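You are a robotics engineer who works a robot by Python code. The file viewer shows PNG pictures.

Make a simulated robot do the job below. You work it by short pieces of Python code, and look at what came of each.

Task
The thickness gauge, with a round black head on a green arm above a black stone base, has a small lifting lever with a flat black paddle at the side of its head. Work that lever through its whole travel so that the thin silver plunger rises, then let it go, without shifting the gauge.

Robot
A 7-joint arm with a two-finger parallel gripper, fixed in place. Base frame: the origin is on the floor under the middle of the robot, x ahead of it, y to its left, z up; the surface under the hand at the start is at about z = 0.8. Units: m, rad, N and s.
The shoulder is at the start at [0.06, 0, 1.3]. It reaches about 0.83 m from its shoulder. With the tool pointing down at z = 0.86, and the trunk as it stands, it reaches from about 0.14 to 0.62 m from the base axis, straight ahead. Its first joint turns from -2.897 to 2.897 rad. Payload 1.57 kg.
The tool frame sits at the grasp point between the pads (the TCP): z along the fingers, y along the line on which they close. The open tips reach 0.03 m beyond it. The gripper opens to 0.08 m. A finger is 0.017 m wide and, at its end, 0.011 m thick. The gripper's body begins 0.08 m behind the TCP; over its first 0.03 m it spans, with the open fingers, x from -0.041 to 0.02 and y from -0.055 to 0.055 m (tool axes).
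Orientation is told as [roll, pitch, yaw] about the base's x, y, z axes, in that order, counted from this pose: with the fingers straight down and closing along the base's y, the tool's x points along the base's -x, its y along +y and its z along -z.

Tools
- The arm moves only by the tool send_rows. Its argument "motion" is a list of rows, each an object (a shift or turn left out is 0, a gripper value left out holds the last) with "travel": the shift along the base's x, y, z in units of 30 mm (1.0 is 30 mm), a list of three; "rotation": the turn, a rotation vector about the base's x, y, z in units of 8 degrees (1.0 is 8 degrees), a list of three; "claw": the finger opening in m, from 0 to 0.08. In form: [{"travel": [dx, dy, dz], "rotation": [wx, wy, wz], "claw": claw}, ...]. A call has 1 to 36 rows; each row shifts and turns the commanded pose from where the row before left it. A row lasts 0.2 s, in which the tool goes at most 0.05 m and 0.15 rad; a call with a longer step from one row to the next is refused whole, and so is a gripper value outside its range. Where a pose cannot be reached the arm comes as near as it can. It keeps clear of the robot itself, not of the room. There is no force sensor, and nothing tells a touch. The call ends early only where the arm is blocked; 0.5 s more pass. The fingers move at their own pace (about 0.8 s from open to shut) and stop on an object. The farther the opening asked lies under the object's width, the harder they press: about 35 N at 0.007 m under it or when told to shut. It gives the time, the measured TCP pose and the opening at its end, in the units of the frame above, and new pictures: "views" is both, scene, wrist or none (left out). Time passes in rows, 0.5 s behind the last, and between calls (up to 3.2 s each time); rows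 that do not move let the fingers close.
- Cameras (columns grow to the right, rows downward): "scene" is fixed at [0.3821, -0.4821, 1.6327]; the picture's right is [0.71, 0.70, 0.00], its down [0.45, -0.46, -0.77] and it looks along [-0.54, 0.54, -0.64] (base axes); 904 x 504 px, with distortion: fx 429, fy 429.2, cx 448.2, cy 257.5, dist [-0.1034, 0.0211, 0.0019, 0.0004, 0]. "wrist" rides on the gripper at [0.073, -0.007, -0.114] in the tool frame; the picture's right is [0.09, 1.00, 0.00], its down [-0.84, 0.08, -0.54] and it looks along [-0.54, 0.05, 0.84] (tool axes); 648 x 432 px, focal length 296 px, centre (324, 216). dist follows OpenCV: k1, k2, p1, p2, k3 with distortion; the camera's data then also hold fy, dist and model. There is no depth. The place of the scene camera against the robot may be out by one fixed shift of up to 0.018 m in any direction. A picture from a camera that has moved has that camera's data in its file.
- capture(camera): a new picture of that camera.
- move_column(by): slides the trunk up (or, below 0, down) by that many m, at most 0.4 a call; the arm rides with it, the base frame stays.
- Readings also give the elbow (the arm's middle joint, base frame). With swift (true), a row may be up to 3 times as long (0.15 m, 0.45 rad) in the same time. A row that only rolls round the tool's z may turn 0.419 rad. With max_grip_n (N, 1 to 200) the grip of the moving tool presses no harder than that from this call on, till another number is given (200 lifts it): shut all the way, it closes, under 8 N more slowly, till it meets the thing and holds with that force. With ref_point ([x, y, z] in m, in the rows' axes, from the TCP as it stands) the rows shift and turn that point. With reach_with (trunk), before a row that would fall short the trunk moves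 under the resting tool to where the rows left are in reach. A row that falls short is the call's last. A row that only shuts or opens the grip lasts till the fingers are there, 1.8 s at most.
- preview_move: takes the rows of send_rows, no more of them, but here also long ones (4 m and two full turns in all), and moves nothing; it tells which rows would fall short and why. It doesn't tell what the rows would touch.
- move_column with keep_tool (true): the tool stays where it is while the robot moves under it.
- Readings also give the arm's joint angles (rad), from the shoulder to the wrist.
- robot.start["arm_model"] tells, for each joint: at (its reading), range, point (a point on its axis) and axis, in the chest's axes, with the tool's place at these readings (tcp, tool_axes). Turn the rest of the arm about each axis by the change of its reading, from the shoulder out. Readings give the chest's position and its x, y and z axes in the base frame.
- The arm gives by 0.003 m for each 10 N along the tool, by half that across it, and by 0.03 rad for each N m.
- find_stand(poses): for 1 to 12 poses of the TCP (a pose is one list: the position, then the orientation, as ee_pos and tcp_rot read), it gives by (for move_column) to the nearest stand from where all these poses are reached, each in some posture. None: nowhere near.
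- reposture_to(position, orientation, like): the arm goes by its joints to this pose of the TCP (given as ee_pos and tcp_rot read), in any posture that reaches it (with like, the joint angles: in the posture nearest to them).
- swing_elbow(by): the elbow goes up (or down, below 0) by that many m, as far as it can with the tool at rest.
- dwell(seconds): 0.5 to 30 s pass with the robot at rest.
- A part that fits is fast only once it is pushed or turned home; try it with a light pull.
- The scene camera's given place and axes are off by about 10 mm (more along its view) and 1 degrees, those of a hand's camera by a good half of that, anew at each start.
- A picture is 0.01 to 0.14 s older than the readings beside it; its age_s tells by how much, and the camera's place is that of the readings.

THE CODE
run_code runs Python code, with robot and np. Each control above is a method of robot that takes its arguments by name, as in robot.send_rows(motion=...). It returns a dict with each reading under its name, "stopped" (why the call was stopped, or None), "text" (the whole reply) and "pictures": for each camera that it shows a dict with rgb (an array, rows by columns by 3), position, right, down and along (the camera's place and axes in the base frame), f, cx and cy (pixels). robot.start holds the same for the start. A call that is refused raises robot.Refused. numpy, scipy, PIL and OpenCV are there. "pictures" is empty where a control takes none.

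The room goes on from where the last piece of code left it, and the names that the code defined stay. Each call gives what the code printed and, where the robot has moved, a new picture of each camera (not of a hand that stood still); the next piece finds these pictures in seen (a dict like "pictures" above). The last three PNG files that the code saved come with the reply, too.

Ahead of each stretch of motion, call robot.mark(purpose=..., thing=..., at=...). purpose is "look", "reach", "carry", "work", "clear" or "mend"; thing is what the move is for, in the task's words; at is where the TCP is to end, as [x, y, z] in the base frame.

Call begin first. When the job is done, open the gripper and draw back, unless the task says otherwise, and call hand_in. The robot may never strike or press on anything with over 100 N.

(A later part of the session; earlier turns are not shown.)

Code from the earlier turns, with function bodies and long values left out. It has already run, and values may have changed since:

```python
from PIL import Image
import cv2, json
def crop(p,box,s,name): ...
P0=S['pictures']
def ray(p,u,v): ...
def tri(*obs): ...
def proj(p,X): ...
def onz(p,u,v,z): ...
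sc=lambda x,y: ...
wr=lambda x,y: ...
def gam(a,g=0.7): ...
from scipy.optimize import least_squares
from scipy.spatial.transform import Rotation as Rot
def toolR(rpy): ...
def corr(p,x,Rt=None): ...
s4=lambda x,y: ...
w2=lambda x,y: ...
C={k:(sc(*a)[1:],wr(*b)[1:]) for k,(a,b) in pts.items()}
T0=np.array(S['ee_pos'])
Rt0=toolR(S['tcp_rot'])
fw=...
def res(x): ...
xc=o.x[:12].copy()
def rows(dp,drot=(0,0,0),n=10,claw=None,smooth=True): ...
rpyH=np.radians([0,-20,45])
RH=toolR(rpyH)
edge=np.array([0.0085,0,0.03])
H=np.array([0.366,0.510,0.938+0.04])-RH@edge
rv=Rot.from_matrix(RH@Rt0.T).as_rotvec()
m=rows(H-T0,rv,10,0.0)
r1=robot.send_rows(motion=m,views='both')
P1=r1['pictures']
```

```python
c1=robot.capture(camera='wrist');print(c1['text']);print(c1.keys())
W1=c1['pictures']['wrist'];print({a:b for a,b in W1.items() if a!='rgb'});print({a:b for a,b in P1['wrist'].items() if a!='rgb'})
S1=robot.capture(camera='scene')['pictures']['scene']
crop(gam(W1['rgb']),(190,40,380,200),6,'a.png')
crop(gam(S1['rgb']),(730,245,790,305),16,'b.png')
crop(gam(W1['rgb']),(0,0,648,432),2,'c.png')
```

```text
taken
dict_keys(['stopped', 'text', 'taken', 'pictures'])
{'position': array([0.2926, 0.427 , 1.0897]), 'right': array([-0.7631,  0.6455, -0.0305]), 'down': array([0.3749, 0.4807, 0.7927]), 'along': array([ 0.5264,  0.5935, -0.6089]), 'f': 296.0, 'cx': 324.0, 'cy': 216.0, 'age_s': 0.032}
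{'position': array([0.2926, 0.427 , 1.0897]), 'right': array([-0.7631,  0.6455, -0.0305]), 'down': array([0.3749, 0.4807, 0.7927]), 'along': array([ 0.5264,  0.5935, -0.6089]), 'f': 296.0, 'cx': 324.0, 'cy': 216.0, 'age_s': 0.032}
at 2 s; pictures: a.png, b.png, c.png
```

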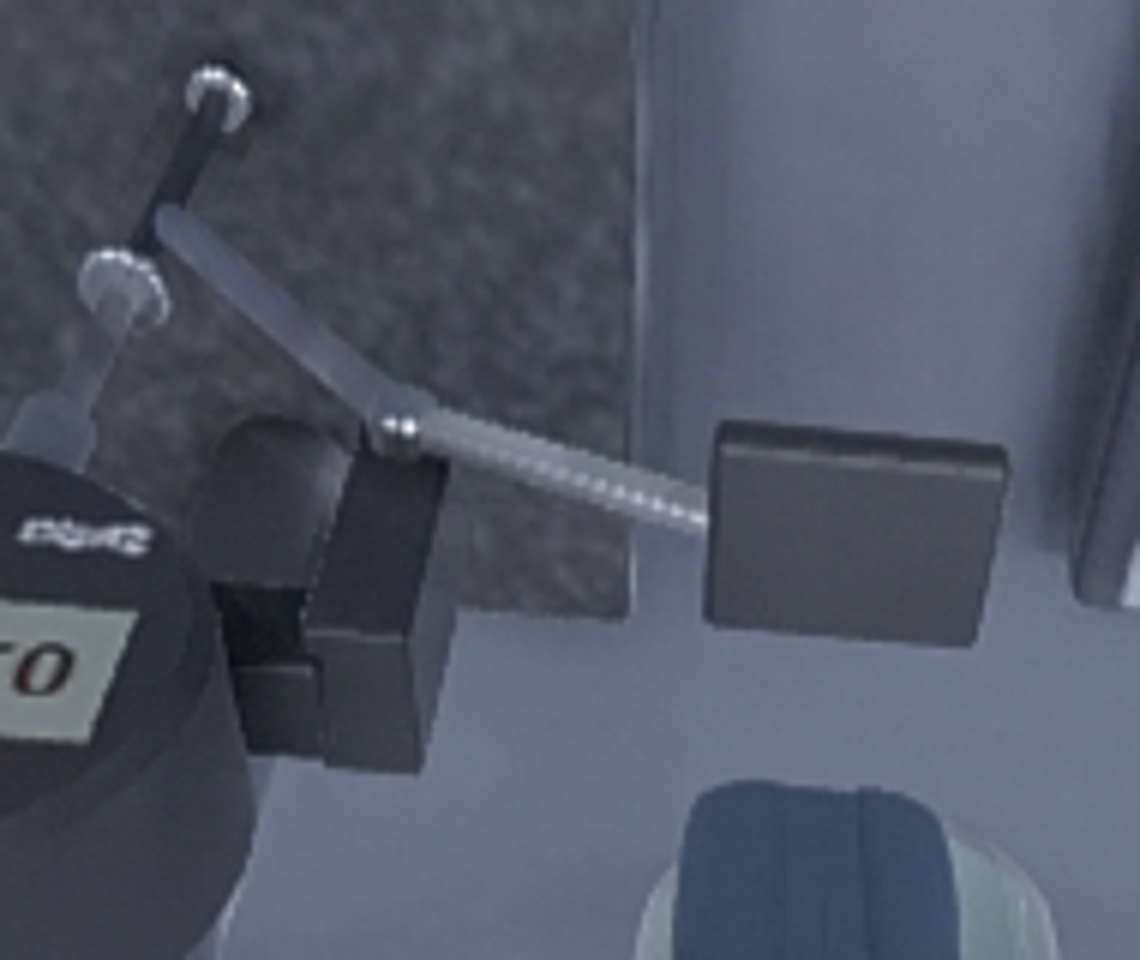

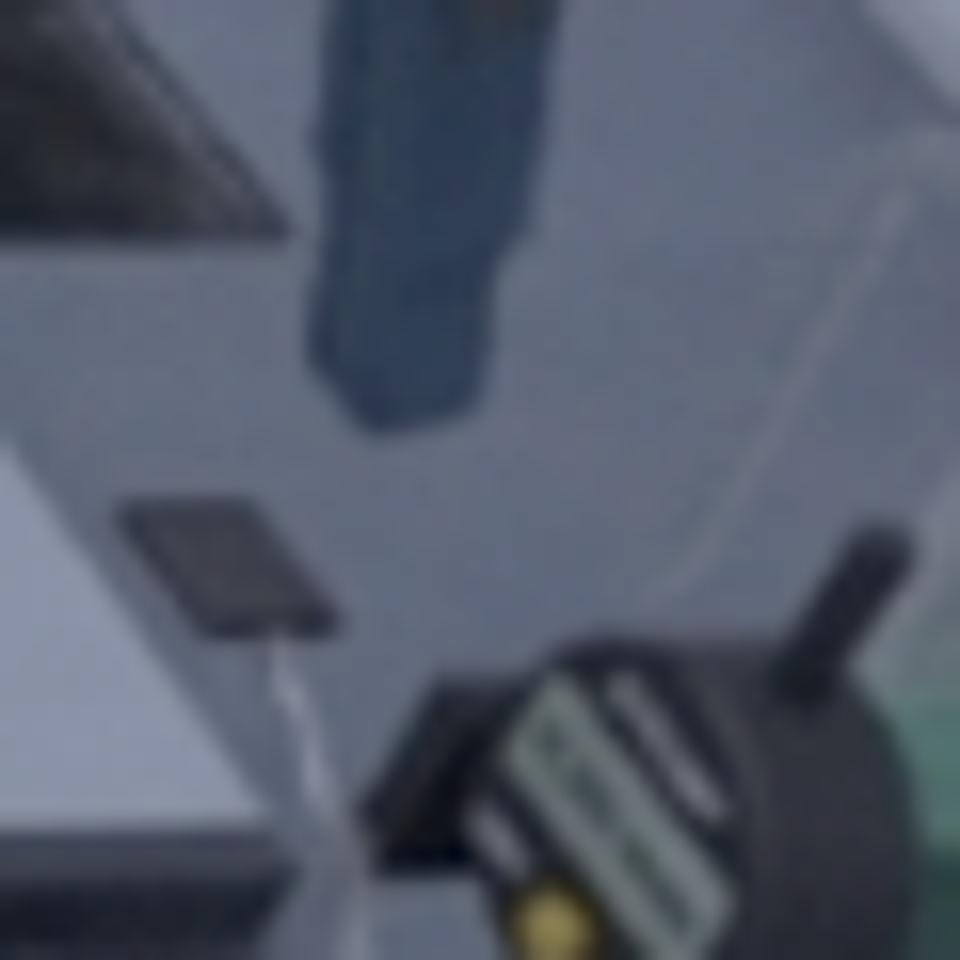

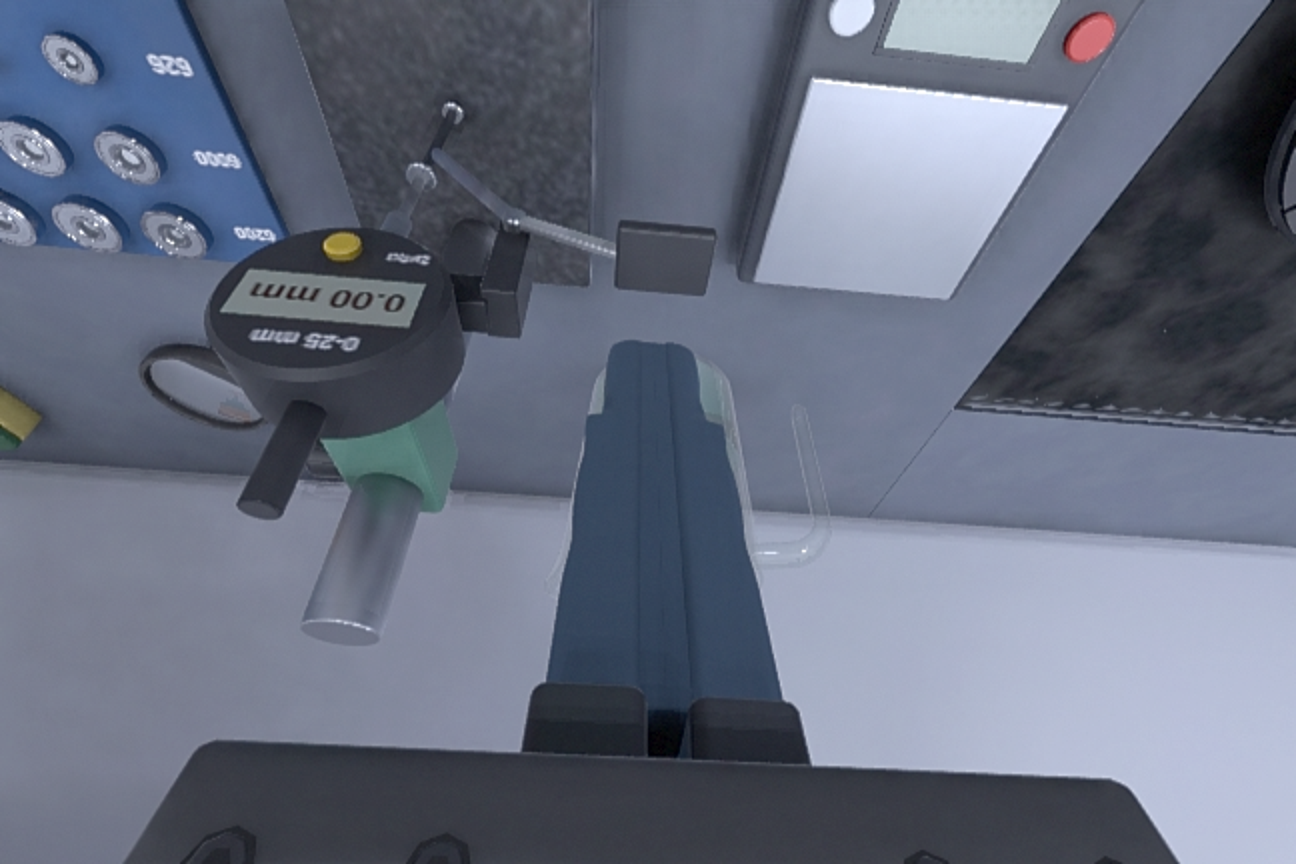

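```python
T1=np.array(r1['ee_pos']);Rt1=toolR(r1['tcp_rot'])
views={'s':(P0['scene'],None),'w0':(P0['wrist'],Rt0),'w1':(W1,Rt1)}
OB={k:{'s':C[k][0],'w0':C[k][1]} for k in C}
a6=lambda x,y:(190+x/6-.5,40+y/6-.5); s16=lambda x,y:(730+x/16-.5,245+y/16-.5); w11=lambda x,y:(300+x/11-.5,205+y/11-.5)
for k,v in dict(tip=a6(218,98),yellow=w2(342,247),coltop=w2(341,632),paddle=a6(857,548),collar=a6(124,290),baseBL=a6(628,620),pivot=a6(398,432),captop=w2(259,510),red=w2(1090,38),white=w2(851,14),pan=w2(1067,105),pan2=w2(812,78),pan3=w2(949,299),matc=w2(955,408),b5=w2(173,232)).items(): OB[k]['w1']=v
OB['pivot']={'w0':w11(420,380),'w1':a6(398,432)}
OB['pFI']={'s':s16(208,625),'w0':w11(580,268),'w1':a6(718,445)}
OB['pFO']={'s':s16(118,500),'w0':w11(748,155),'w1':a6(1008,468)}
OB['pBO']={'s':s16(250,498),'w0':w11(838,255),'w1':a6(973,648)}
OB['pBI']={'s':s16(342,622),'w1':a6(708,626)}
OB['levtip']={'s':(725+338/12-.5,262+697/12-.5),'w0':w11(252,348),'w1':a6(168,217)}
del OB['levpad']
keys=list(OB)
fs=[(T0+Rt0@(0,-.051,.03),(687.3,199.3)),(T0+Rt0@(0,.04,.03),(702.8,183.7)),(T1+Rt1@(0,-.0105,.03),s16(422,423))]
def cams(x):
    return {k:corr(p,x[:6]) if R is None else corr(p,x[6:12],R) for k,(p,R) in views.items()}
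cm=cams(xc)
X0=np.array([tri(*[(cm[v],*uv) for v,uv in OB[k].items()])[0] for k in keys])
def res(x):
    cm=cams(x);X=x[12:].reshape(-1,3);r=[]
    for k,Xi in zip(keys,X):
        for v,uv in OB[k].items(): r.append((proj(cm[v],Xi)-uv)/.6)
    for a,b in fs:r.append((proj(cm['s'],a)-b)/.6)
    for a,b in fw:r.append((proj(cm['w0'],T0+Rt0@a)-b)/2)
    r.append((proj(cm['w1'],T1+Rt1@edge)-a6(825,788))/2)
    r+=[x[:3]/.01,x[3:6]/.015,x[6:9]/.004,x[9:12]/.008]
    D=dict(zip(keys,X))
    r.append(np.array([D['matc'][2]-D['baseFLb'][2],D['blue'][2]-D['baseFLb'][2]-.002,D['baseFL'][2]-D['baseFR'][2],D['baseFL'][2]-D['baseBL'][2]])/.002)
    return np.concatenate(r)
o=least_squares(res,np.r_[xc,X0.ravel()],loss='soft_l1')
print(o.cost,o.x[:6],o.x[6:12]);XB=dict(zip(keys,o.x[12:].reshape(-1,3)));xc=o.x[:12].copy();cm=cams(xc)
eL=np.array([-1,1,0])/2**.5;eB=np.array([1,1,0])/2**.5
G=lambda X:np.array([(X-XB['tip'])@eL,(X-XB['tip'])@eB,X[2]])
for k in keys:
    if 'w1' in OB[k] or k.startswith('base'):print(k,XB[k],G(XB[k]),[ (proj(cm[v],XB[k])-uv).round(1).tolist() for v,uv in OB[k].items()])
print(o.fun[-32:].round(1))
print('edge',G(T1+Rt1@edge))
```

```text
20.954367703955633 [-0.0061 -0.002  -0.0233 -0.0053  0.0049  0.006 ] [-0.0027 -0.0022  0.0075 -0.0108 -0.0034 -0.006 ]
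tip [0.4331 0.4604 0.84  ] [0.   0.   0.84] [[-0.0, 0.0], [0.4, 0.3], [-0.0, -0.2]]
yellow [0.4239 0.4482 0.9505] [-0.0021 -0.015   0.9505] [[-0.1, 0.1], [-0.1, 0.2], [0.1, -0.0]]
coltop [0.4758 0.5026 1.0278] [-0.0003  0.0601  1.0278] [[0.1, -0.1], [-0.4, 0.2], [0.1, -0.1]]
paddle [0.3653 0.5128 0.9388] [ 0.085  -0.0108  0.9388] [[0.2, -0.3], [0.1, -0.4], [-0.1, 0.0]]
collar [0.4326 0.4601 0.8888] [ 0.0001 -0.0005  0.8888] [[0.5, -0.1], [0.1, 0.2], [0.1, -0.2]]
baseFL [0.3497 0.4539 0.8347] [ 0.0544 -0.0635  0.8347] [[0.1, 0.1], [0.0, -0.1]]
baseFR [0.4268 0.3771 0.8341] [-0.0544 -0.0633  0.8341] [[0.1, -0.1], [-0.1, 0.0]]
baseBL [0.4546 0.5595 0.8348] [0.0549 0.0853 0.8348] [[-0.2, -0.0], [0.6, 0.0], [-0.3, -0.1]]
baseFLb [0.3498 0.4533 0.7983] [ 0.0539 -0.0638  0.7983] [[-0.1, -0.0], [0.0, 0.1]]
pivot [0.3969 0.4795 0.9286] [ 0.0391 -0.0121  0.9286] [[0.1, 0.3], [0.0, -0.1]]
captop [0.4341 0.46   1.0217] [-0.001   0.0005  1.0217] [[0.7, -0.1], [-0.0, -1.2], [-0.0, 0.1]]
red [0.23   0.599  0.8256] [ 0.2417 -0.0456  0.8256] [[-0.1, -0.1], [-0.0, -0.0], [-0.0, 0.0]]
white [0.296  0.5357 0.8233] [ 0.1502 -0.0437  0.8233] [[0.6, 0.0], [0.8, 0.2], [-0.0, -0.3]]
matc [0.3439 0.8291 0.7983] [0.3238 0.1977 0.7983] [[0.1, 0.1], [-0.0, -0.0], [0.1, 0.0]]
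b5 [0.6187 0.4062 0.8114] [-0.1695  0.0929  0.8114] [[-0.7, 0.2], [-0.5, 0.3], [0.1, 0.3]]
pan [0.2415 0.6212 0.825 ] [ 0.2492 -0.0217  0.825 ] [[-0.3, 0.2], [-0.2, -0.0], [0.1, 0.2]]
pan2 [0.3175 0.5463 0.8247] [ 0.1424 -0.0209  0.8247] [[-0.4, 0.2], [-0.4, -0.0], [0.1, 0.2]]
pan3 [0.3122 0.6952 0.8237] [0.2516 0.0806 0.8237] [[-0.3, -0.2], [0.3, 0.6], [-0.1, -0.3]]
pFI [0.368  0.4956 0.9392] [ 0.0709 -0.0211  0.9392] [[0.4, -0.0], [-0.2, -0.3], [0.1, 0.0]]
pFO [0.3485 0.5141 0.9397] [ 0.0979 -0.0218  0.9397] [[0.2, -0.1], [-0.1, -0.3], [-0.0, 0.0]]
pBO [0.363  0.5289 0.9401] [ 0.098  -0.0011  0.9401] [[-0.0, -0.2], [0.2, 0.2], [-0.1, -0.1]]
pBI [0.3826 0.5103 0.9396] [ 0.071  -0.0004  0.9396] [[0.1, -0.1], [0.0, -0.0]]
levtip [0.4237 0.4589 0.8855] [ 0.0056 -0.0077  0.8855] [[-0.4, 0.0], [-0.2, -0.8], [-0.1, 0.3]]
[-1.1 -0.2 -1.7  0.2  0.3  0.8  1.8  0.2  1.   1.3 -0.3  0.  -0.6  1.5
 -0.8 -0.5 -0.6 -0.2 -2.3 -0.4  0.3  0.4 -0.7 -0.6  1.9 -1.4 -0.4 -0.7
  0.   0.   0.3 -0.1]
edge [ 0.0814 -0.0136  0.9747]
at 2 s; pictures: none, as the robot has not moved
```

```python
def path_rows(P):
    return [{'travel':list(map(float,d/.03)),'rotation':[0,0,0]} for d in np.diff(np.array(P),axis=0)]
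g1=G(T1+Rt1@edge)
lat=(0.091-g1[0])*eL+(-0.012-g1[1])*eB
zs=[0.9747,0.970,0.960,0.950,0.943,0.939,0.936,0.933,0.9305];ls=[0,.2,.6,.9,1,1,1,1,1]
P=[T1+lat*l+np.array([0,0,z-zs[0]]) for l,z in zip(ls,zs)]
robot.mark(purpose='reach',thing='lifting lever paddle of the thickness gauge',at=P[5].tolist())
robot.mark(purpose='work',thing='lifting lever of the thickness gauge',at=P[-1].tolist())
r2=robot.send_rows(motion=path_rows(P),views='both');print(r2['text'],P[-1])
def show(r):
    T=np.array(r['ee_pos']);Rt=toolR(r['tcp_rot']);print('edge',G(T+Rt@edge))
    w=r['pictures']['wrist']['rgb']
    im=Image.fromarray(gam(w)).crop((40,40,400,330)).rotate(180);im.resize((im.width*3,im.height*3),Image.BICUBIC).save('a.png')
    crop(gam(r['pictures']['scene']['rgb']),(700,240,820,370),8,'b.png')
show(r2)
```

```text
time: 4.4
ee_pos: [0.3571, 0.5171, 0.9663]
tcp_rot: [0.0, -0.346, 0.78]
finger_gap: 0.0
joint angles: [-1.665, 1.183, 1.389, 1.143, -1.063, -1.23, -0.239]
elbow: [0.0626, 0.2795, 1.1886]
joints allow a turn about the tool's z of: [3.316, -2.967]
trunk travel left (down, up): [-0.675, 0.315]
chest position: [0.0003, 0.0, 1.2997]
chest axes: [[1.0, 0.0, 0.0002], [0.0, 1.0, -0.0001], [-0.0002, 0.0001, 1.0]] [0.3587 0.5148 0.9616]
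edge [ 0.0938 -0.0114  0.9352]
at 4 s; pictures: scene, wrist, a.png, b.png
```

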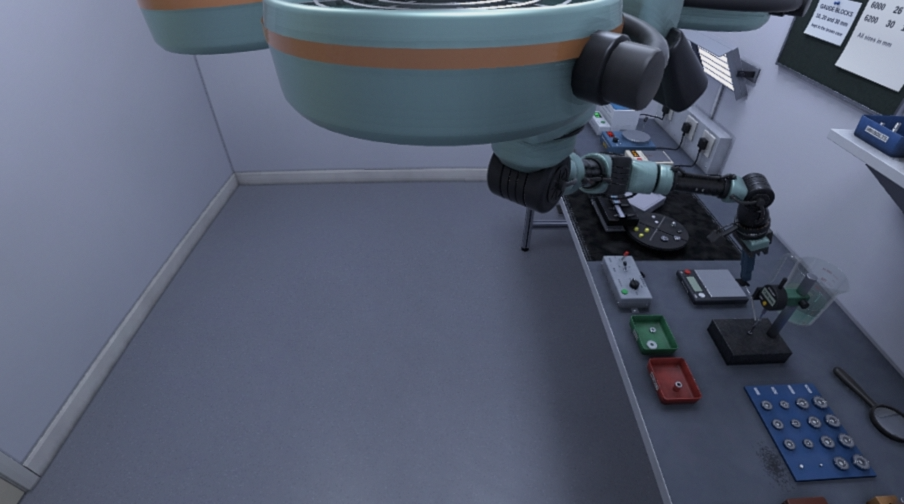

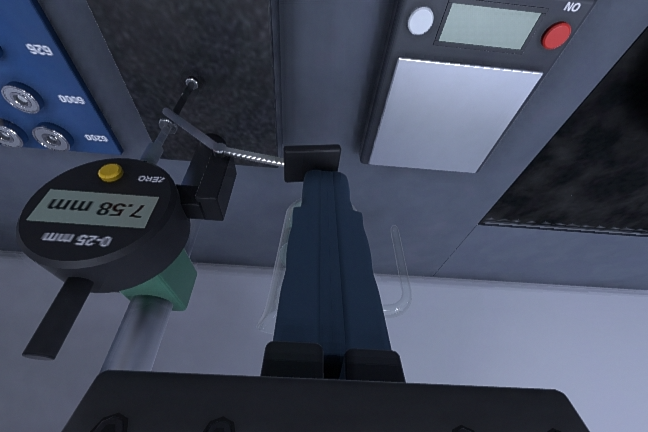

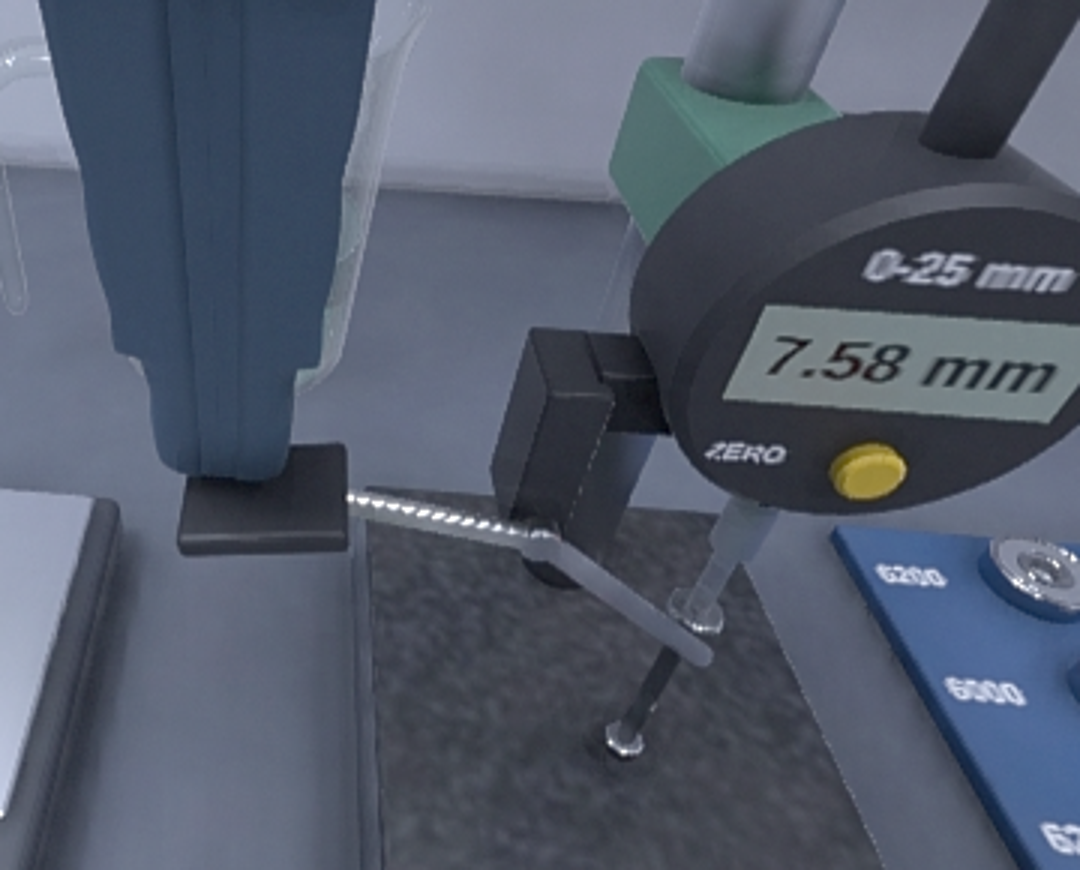

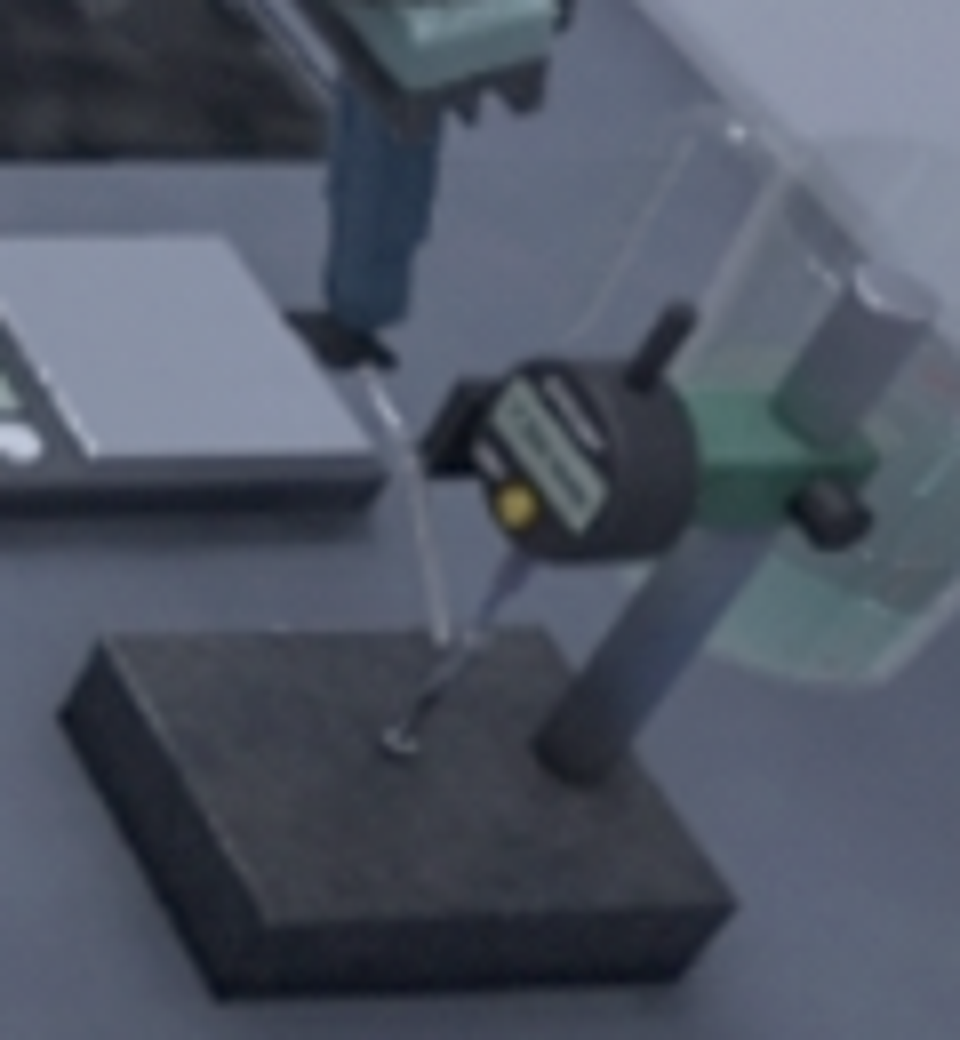

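```python
ra=lambda x,y:(400-x/3-.5,330-y/3-.5)
T2=np.array(r2['ee_pos']);Rt2=toolR(r2['tcp_rot'])
w=corr(r2['pictures']['wrist'],xc[6:],Rt2)
def onB(p,uv,B):
    o,d=ray(p,*uv);t=(B-(o-XB['tip'])@eB)/(d@eB);return G(o+t*d)
for nm,ww,pp in(('rest',cm['w1'],dict(FI=a6(718,445),FO=a6(1008,468),BI=a6(708,626),piv=a6(398,432),lt=a6(168,217),tip=a6(218,98),y=w2(342,247))),('now',w,dict(FI=ra(348,538),FO=ra(178,542),BI=ra(346,444),piv=ra(542,545),lt=ra(702,655),tip=ra(625,739),y=ra(868,472)))):
    Bs=dict(FI=-.0213,FO=-.0213,BI=-.0008,piv=-.012,lt=-.009,tip=0,y=-.015)
    Q={k:onB(ww,v,Bs[k]) for k,v in pp.items()}
    print(nm,Q)
    for k in('FI','FO','lt'):
        d=Q[k]-Q['piv'];print(k,np.hypot(d[0],d[2]),np.arctan2(d[2],d[0]))
    d=Q['FO']-Q['FI'];print('pad',np.arctan2(d[2],d[0]))
```

```text
rest {'FI': array([ 0.0709, -0.0213,  0.9395]), 'FO': array([ 0.098 , -0.0213,  0.9388]), 'BI': array([ 0.071 , -0.0008,  0.9401]), 'piv': array([ 0.0391, -0.012 ,  0.9286]), 'lt': array([ 0.0064, -0.009 ,  0.8875]), 'tip': array([ 0.0001, -0.    ,  0.8403]), 'y': array([-0.0022, -0.015 ,  0.9504])}
FI 0.03365172648126935 0.331912546954324
FO 0.059765619301582626 0.17255305521857164
lt 0.05248686891702308 -2.2427308960649635
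pad -0.02600138699045664
now {'FI': array([ 0.072 , -0.0213,  0.9356]), 'FO': array([ 0.0987, -0.0213,  0.9312]), 'BI': array([ 0.0721, -0.0008,  0.9361]), 'piv': array([ 0.0387, -0.012 ,  0.9272]), 'lt': array([ 0.0017, -0.009 ,  0.8971]), 'tip': array([ 0.0004, -0.    ,  0.851 ]), 'y': array([-0.0014, -0.015 ,  0.952 ])}
FI 0.034335908169666474 0.24660835301445905
FO 0.06010909437938663 0.06647206206171091
lt 0.04771667067926529 -2.458529130788337
pad -0.163061278177833
at 4 s; pictures: none, as the robot has not moved
```

```python
d=np.array([0,0,-0.011])-0.001*eL
robot.mark(purpose='work',thing='lifting lever of the thickness gauge',at=(T2+d).tolist())
r3=robot.send_rows(motion=rows(d,n=4,smooth=False),views='both');print(r3['text']);show(r3)
```

```text
time: 5.6
ee_pos: [0.3573, 0.5167, 0.9545]
tcp_rot: [0.002, -0.346, 0.78]
finger_gap: 0.0
joint angles: [-1.662, 1.183, 1.421, 1.127, -1.072, -1.199, -0.244]
elbow: [0.0665, 0.2829, 1.1876]
joints allow a turn about the tool's z of: [3.316, -2.967]
trunk travel left (down, up): [-0.675, 0.315]
chest position: [-0.001, -0.0003, 1.2977]
chest axes: [[1.0, 0.0, 0.0003], [0.0, 1.0, -0.0003], [-0.0003, 0.0003, 1.0]]
edge [ 0.0935 -0.0116  0.9234]
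at 6 s; pictures: scene, wrist, a.png, b.png
```

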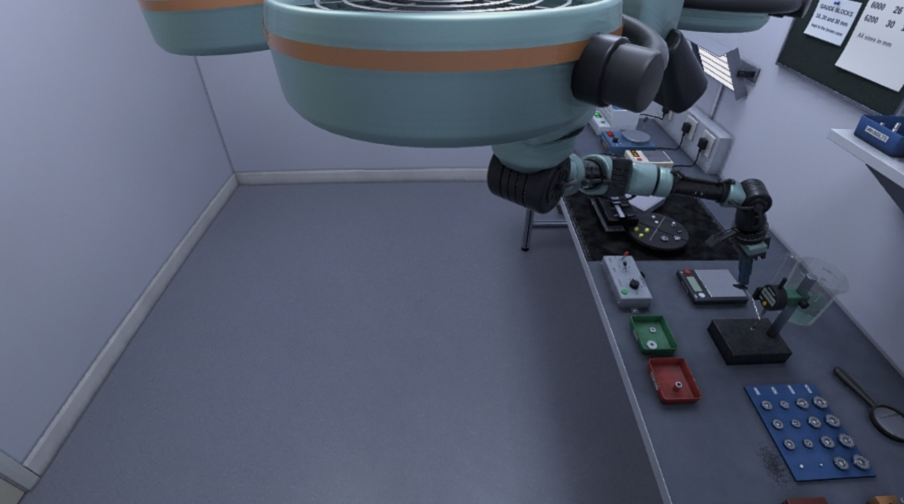

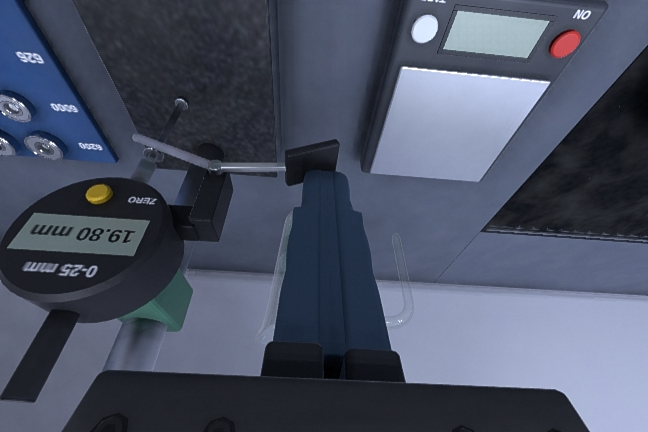

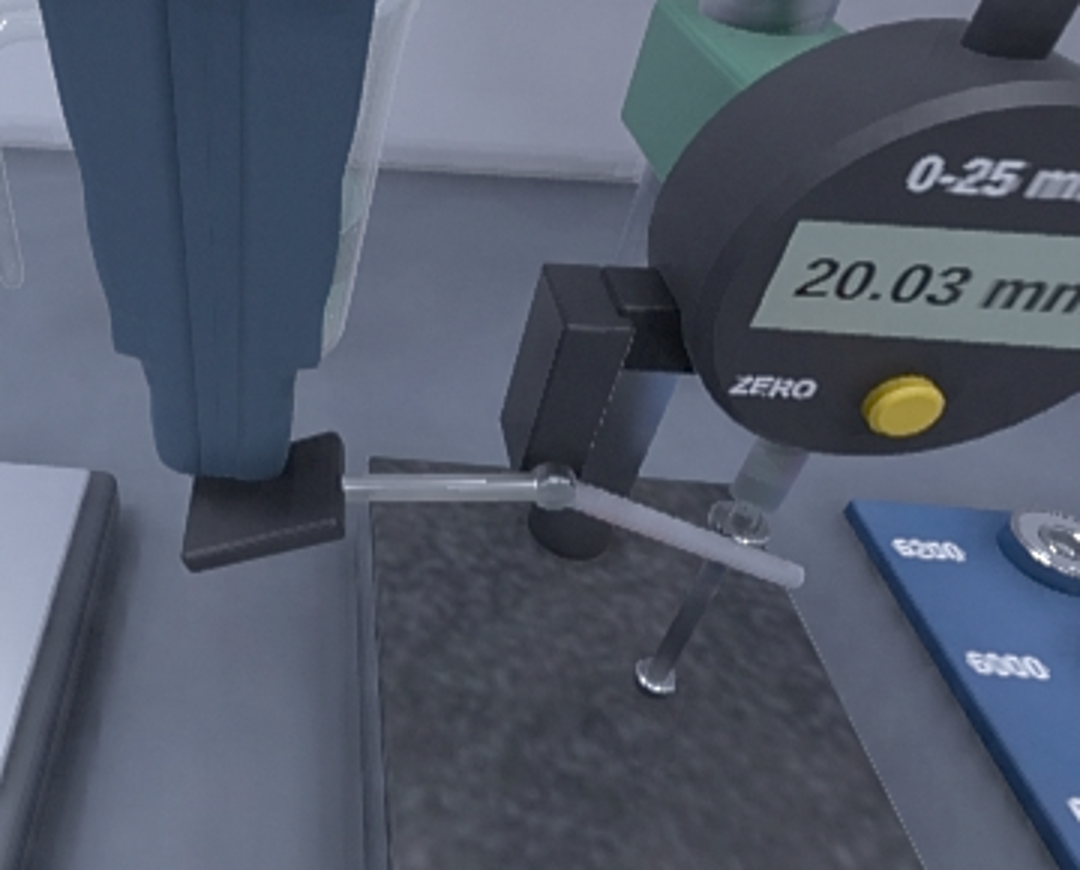

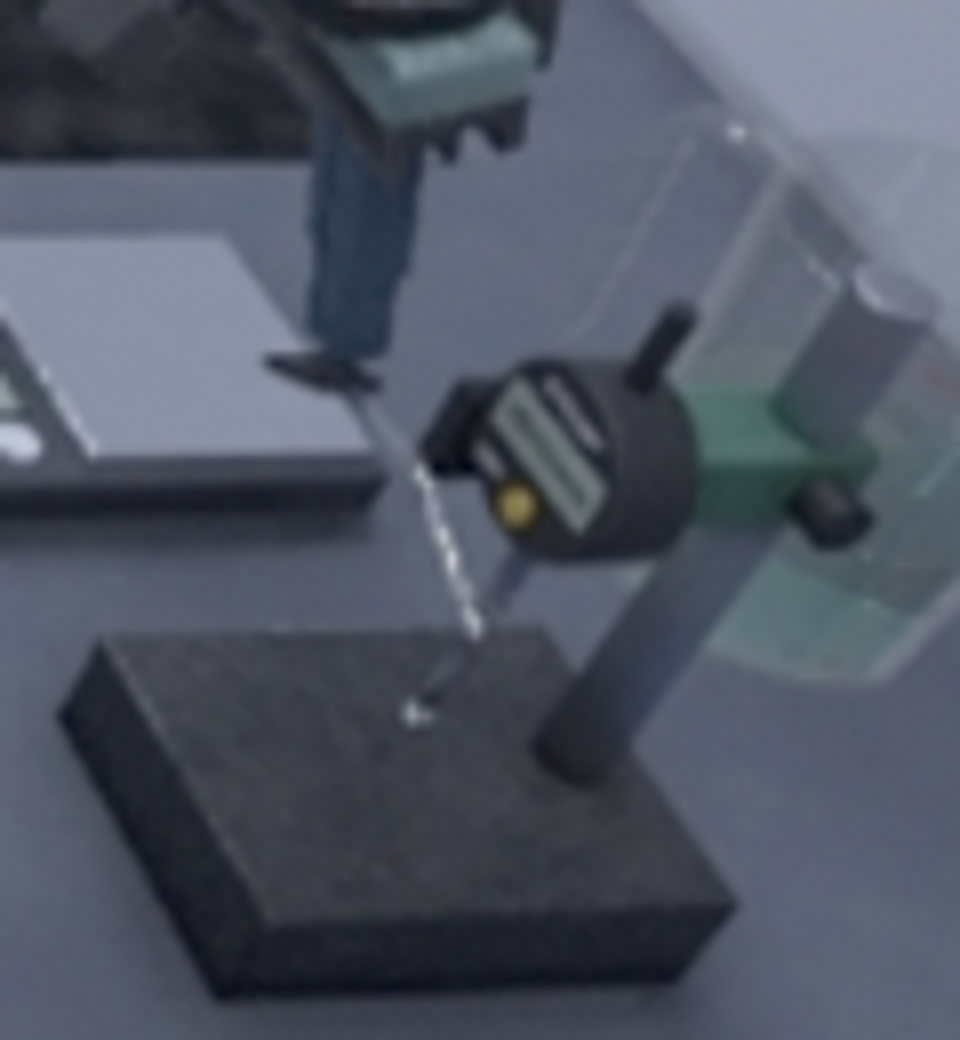

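```python
d=np.array([0,0,-0.0065])-0.001*eL
robot.mark(purpose='work',thing='lifting lever of the thickness gauge',at=(np.array(r3['ee_pos'])+d).tolist())
r4=robot.send_rows(motion=rows(d,n=4,smooth=False),views='both');print(r4['text']);show(r4)
```

```text
time: 6.6
ee_pos: [0.3582, 0.5174, 0.9501]
tcp_rot: [0.005, -0.344, 0.78]
finger_gap: 0.0
joint angles: [-1.655, 1.178, 1.422, 1.117, -1.068, -1.192, -0.241]
elbow: [0.0674, 0.2797, 1.1868]
joints allow a turn about the tool's z of: [3.316, -2.967]
trunk travel left (down, up): [-0.675, 0.315]
chest position: [-0.0013, -0.0008, 1.2978]
chest axes: [[1.0, 0.0, 0.0006], [0.0, 1.0, 0.0002], [-0.0006, -0.0002, 1.0]]
edge [ 0.0934 -0.0105  0.919 ]
at 7 s; pictures: scene, wrist, a.png, b.png
```

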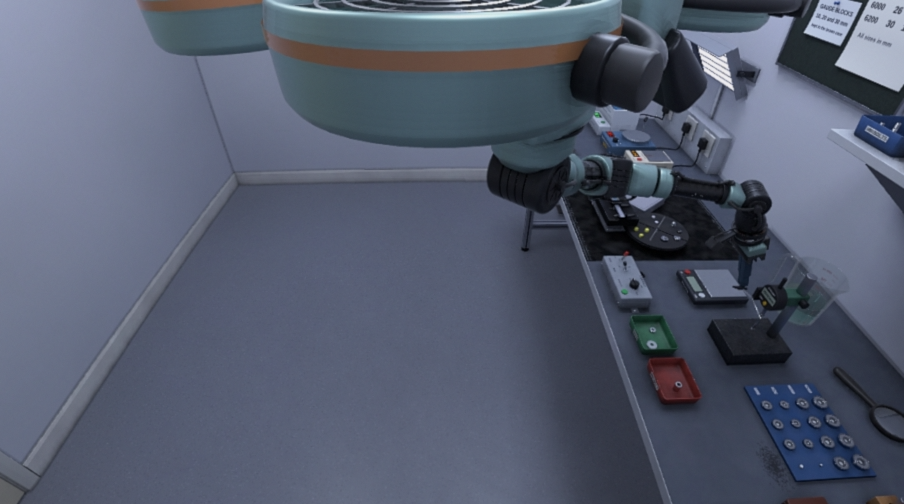

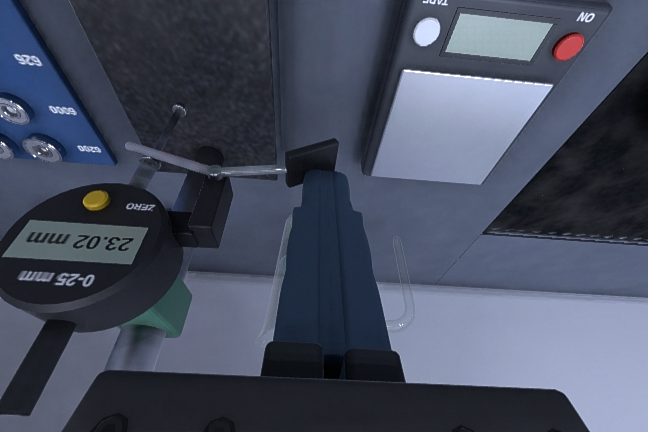

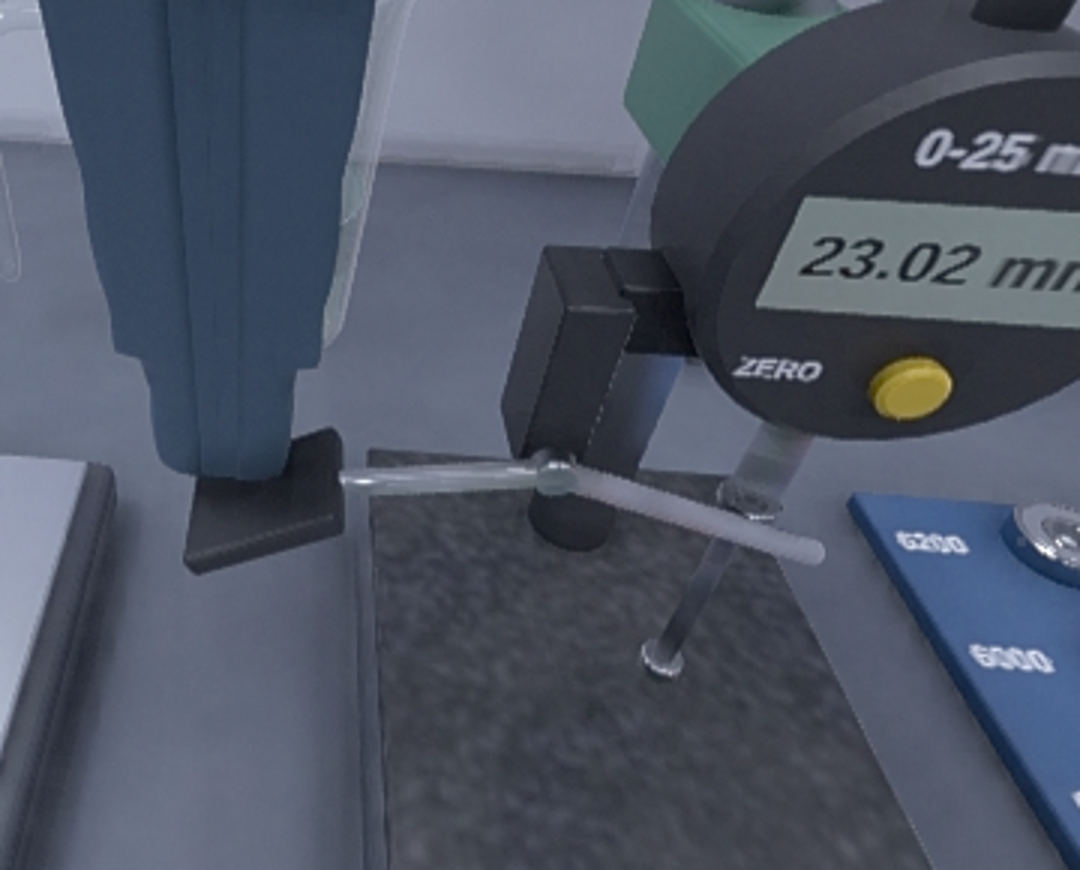

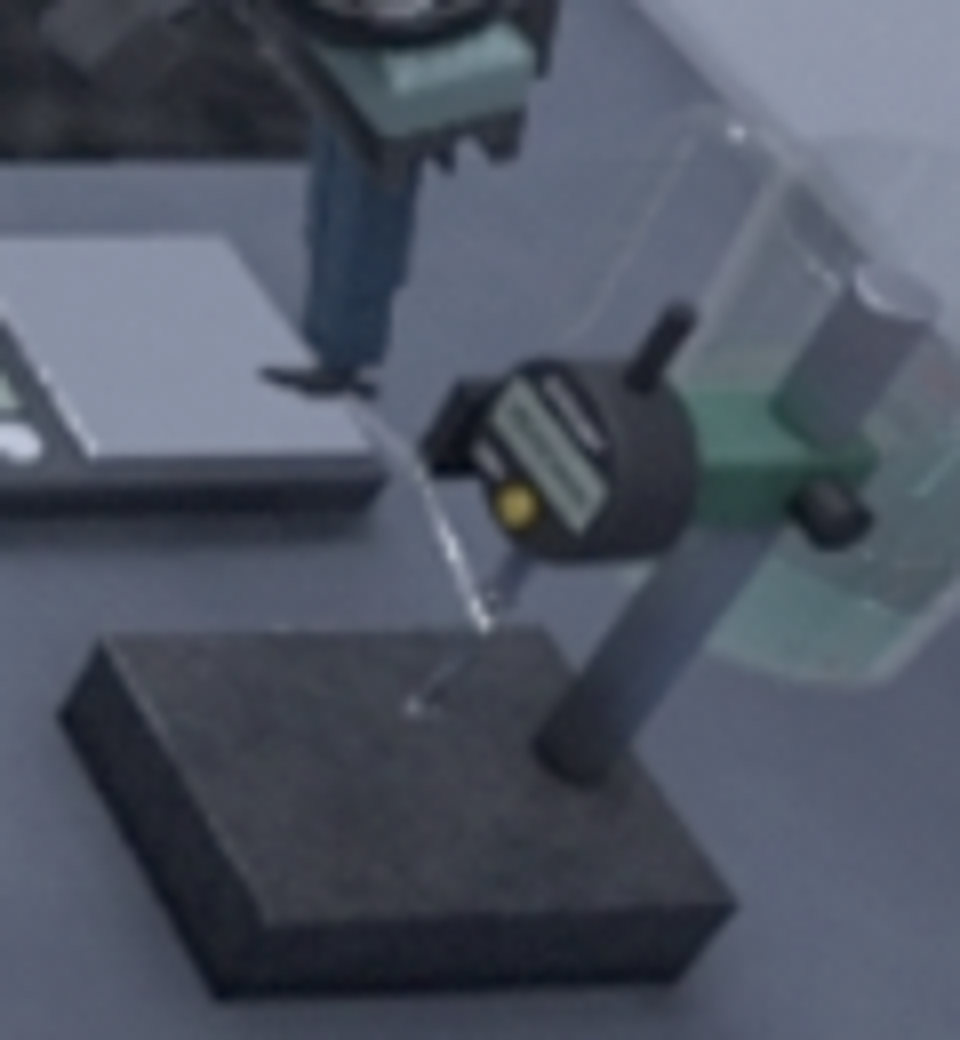

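```python
d=np.array([0,0,-0.0015])-0.0005*eL
robot.mark(purpose='work',thing='lifting lever of the thickness gauge',at=(np.array(r4['ee_pos'])+d).tolist())
r5=robot.send_rows(motion=rows(d,n=2,smooth=False),views='both');print(r5['text']);show(r5)
```

```text
time: 7.3
ee_pos: [0.3584, 0.5171, 0.9496]
tcp_rot: [0.005, -0.348, 0.781]
finger_gap: 0.0
joint angles: [-1.656, 1.175, 1.422, 1.121, -1.065, -1.19, -0.244]
elbow: [0.0653, 0.2792, 1.1879]
joints allow a turn about the tool's z of: [3.316, -2.967]
trunk travel left (down, up): [-0.675, 0.315]
chest position: [-0.0014, -0.0007, 1.2978]
chest axes: [[1.0, 0.0, 0.0007], [0.0, 1.0, 0.0001], [-0.0007, -0.0001, 1.0]]
edge [ 0.0931 -0.0104  0.9185]
at 7 s; pictures: scene, wrist, a.png, b.png
```

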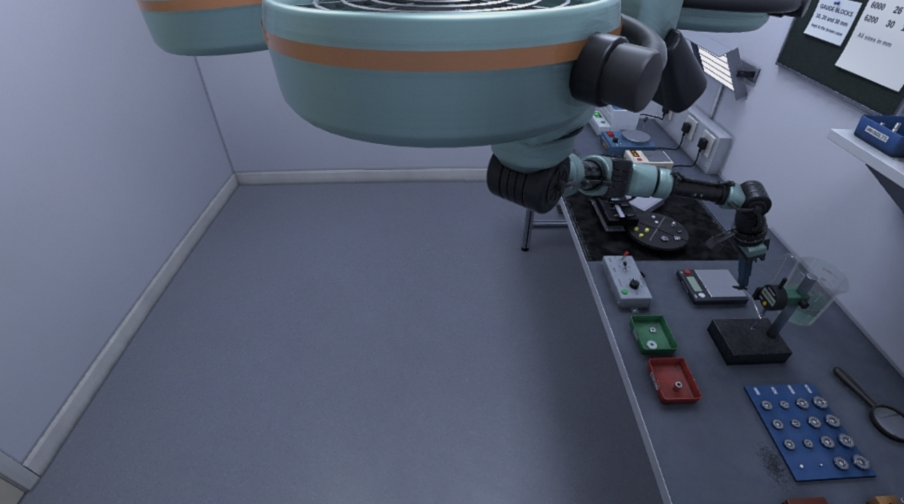

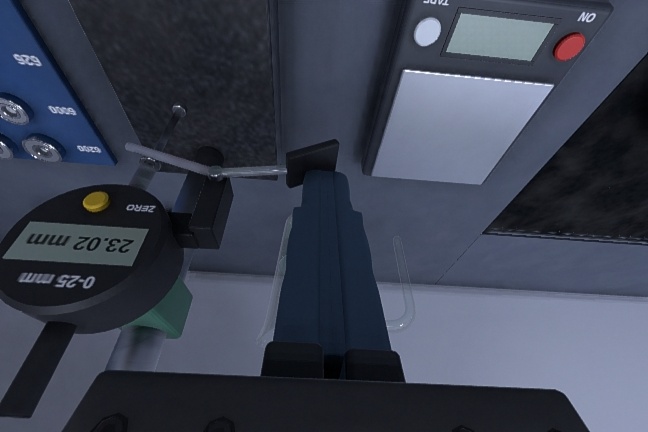

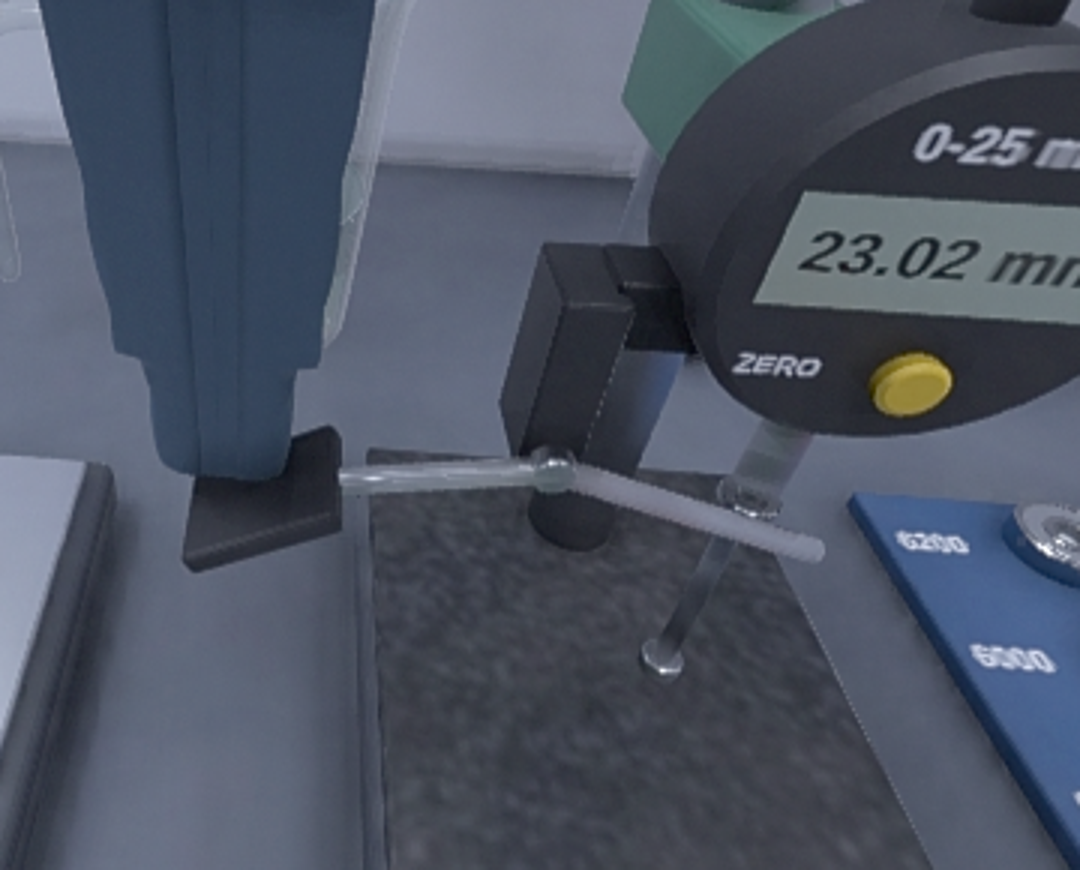

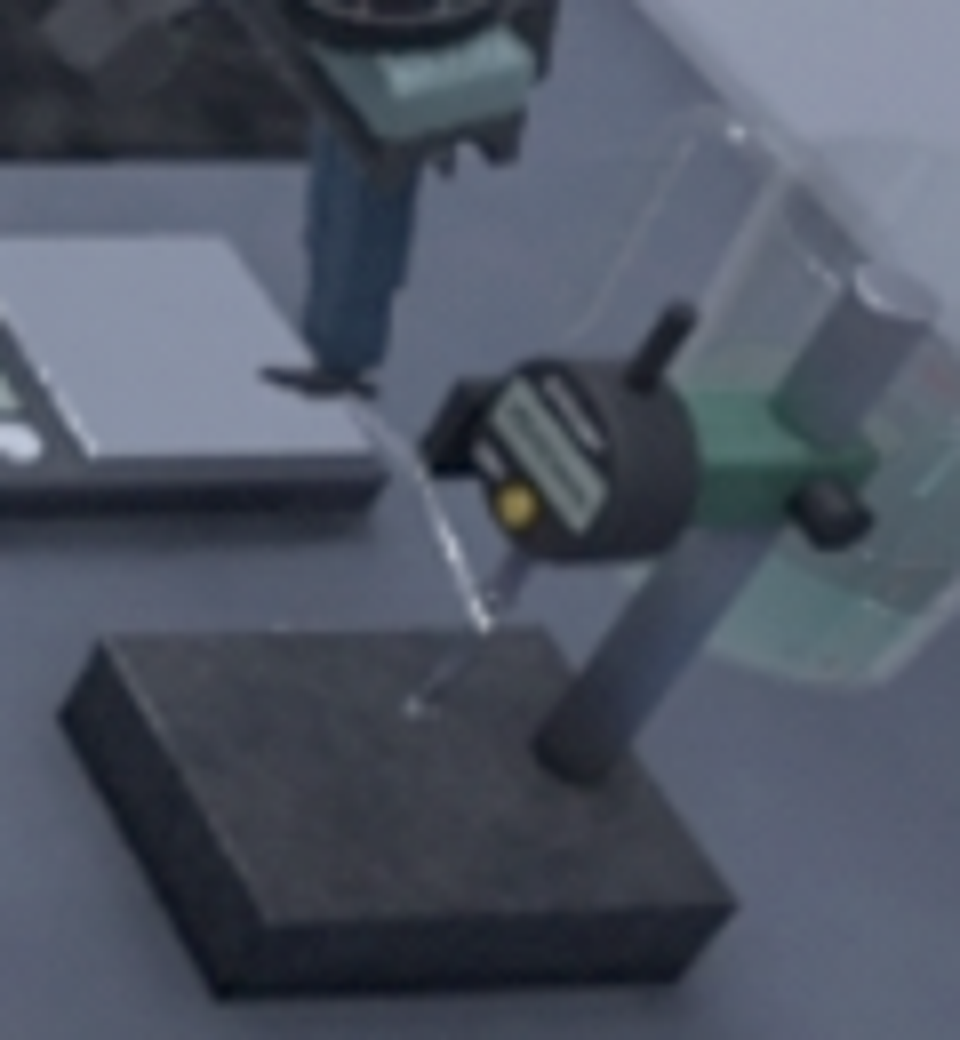

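```python
T5=np.array(r5['ee_pos'])
dz=[0,.004,.010,.017,.024,.031,.042,.062,.088,.112,.128,.134];db=[0,0,0,0,0,0,.001,.008,.024,.044,.060,.066]
P=[T5+np.array([0,0,z])-b*eB+min(z/.03,1)*.002*eL for z,b in zip(dz,db)]
m=path_rows(P)
for r in m[7:]:r['claw']=0.08
robot.mark(purpose='clear',thing='lifting lever of the thickness gauge',at=P[-1].tolist())
r6=robot.send_rows(motion=m,views='both');print(r6['text'])
im=Image.fromarray(gam(r6['pictures']['wrist']['rgb'])).crop((150,20,400,260)).rotate(180);im.resize((1000,960),Image.BICUBIC).save('a.png')
A=gam(P0['scene']['rgb'])[240:380,690:860];B=gam(r6['pictures']['scene']['rgb'])[240:380,690:860]
crop(np.hstack([A,B]),(0,0,340,140),4,'b.png')
g=lambda a:cv2.cvtColor(a,cv2.COLOR_RGB2GRAY).astype(np.float32)
print('gauge shift px',cv2.phaseCorrelate(g(A[30:130,10:130]),g(B[30:130,10:130])))
```

```text
time: 10.0
ee_pos: [0.3149, 0.4689, 1.0797]
tcp_rot: [0.003, -0.351, 0.784]
finger_gap: 0.0798
joint angles: [-1.899, 1.312, 1.34, 1.609, -1.166, -1.484, -0.426]
elbow: [-0.0052, 0.2858, 1.2274]
joints allow a turn about the tool's z of: [3.491, -3.142]
trunk travel left (down, up): [-0.675, 0.315]
chest position: [0.0003, 0.0001, 1.2996]
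chest axes: [[1.0, 0.0, 0.0], [0.0, 1.0, 0.0], [0.0, 0.0, 1.0]]
gauge shift px ((0.006452576827378209, 0.006707123884680755), 0.9883197361628214)
at 10 s; pictures: scene, wrist, a.png, b.png
```

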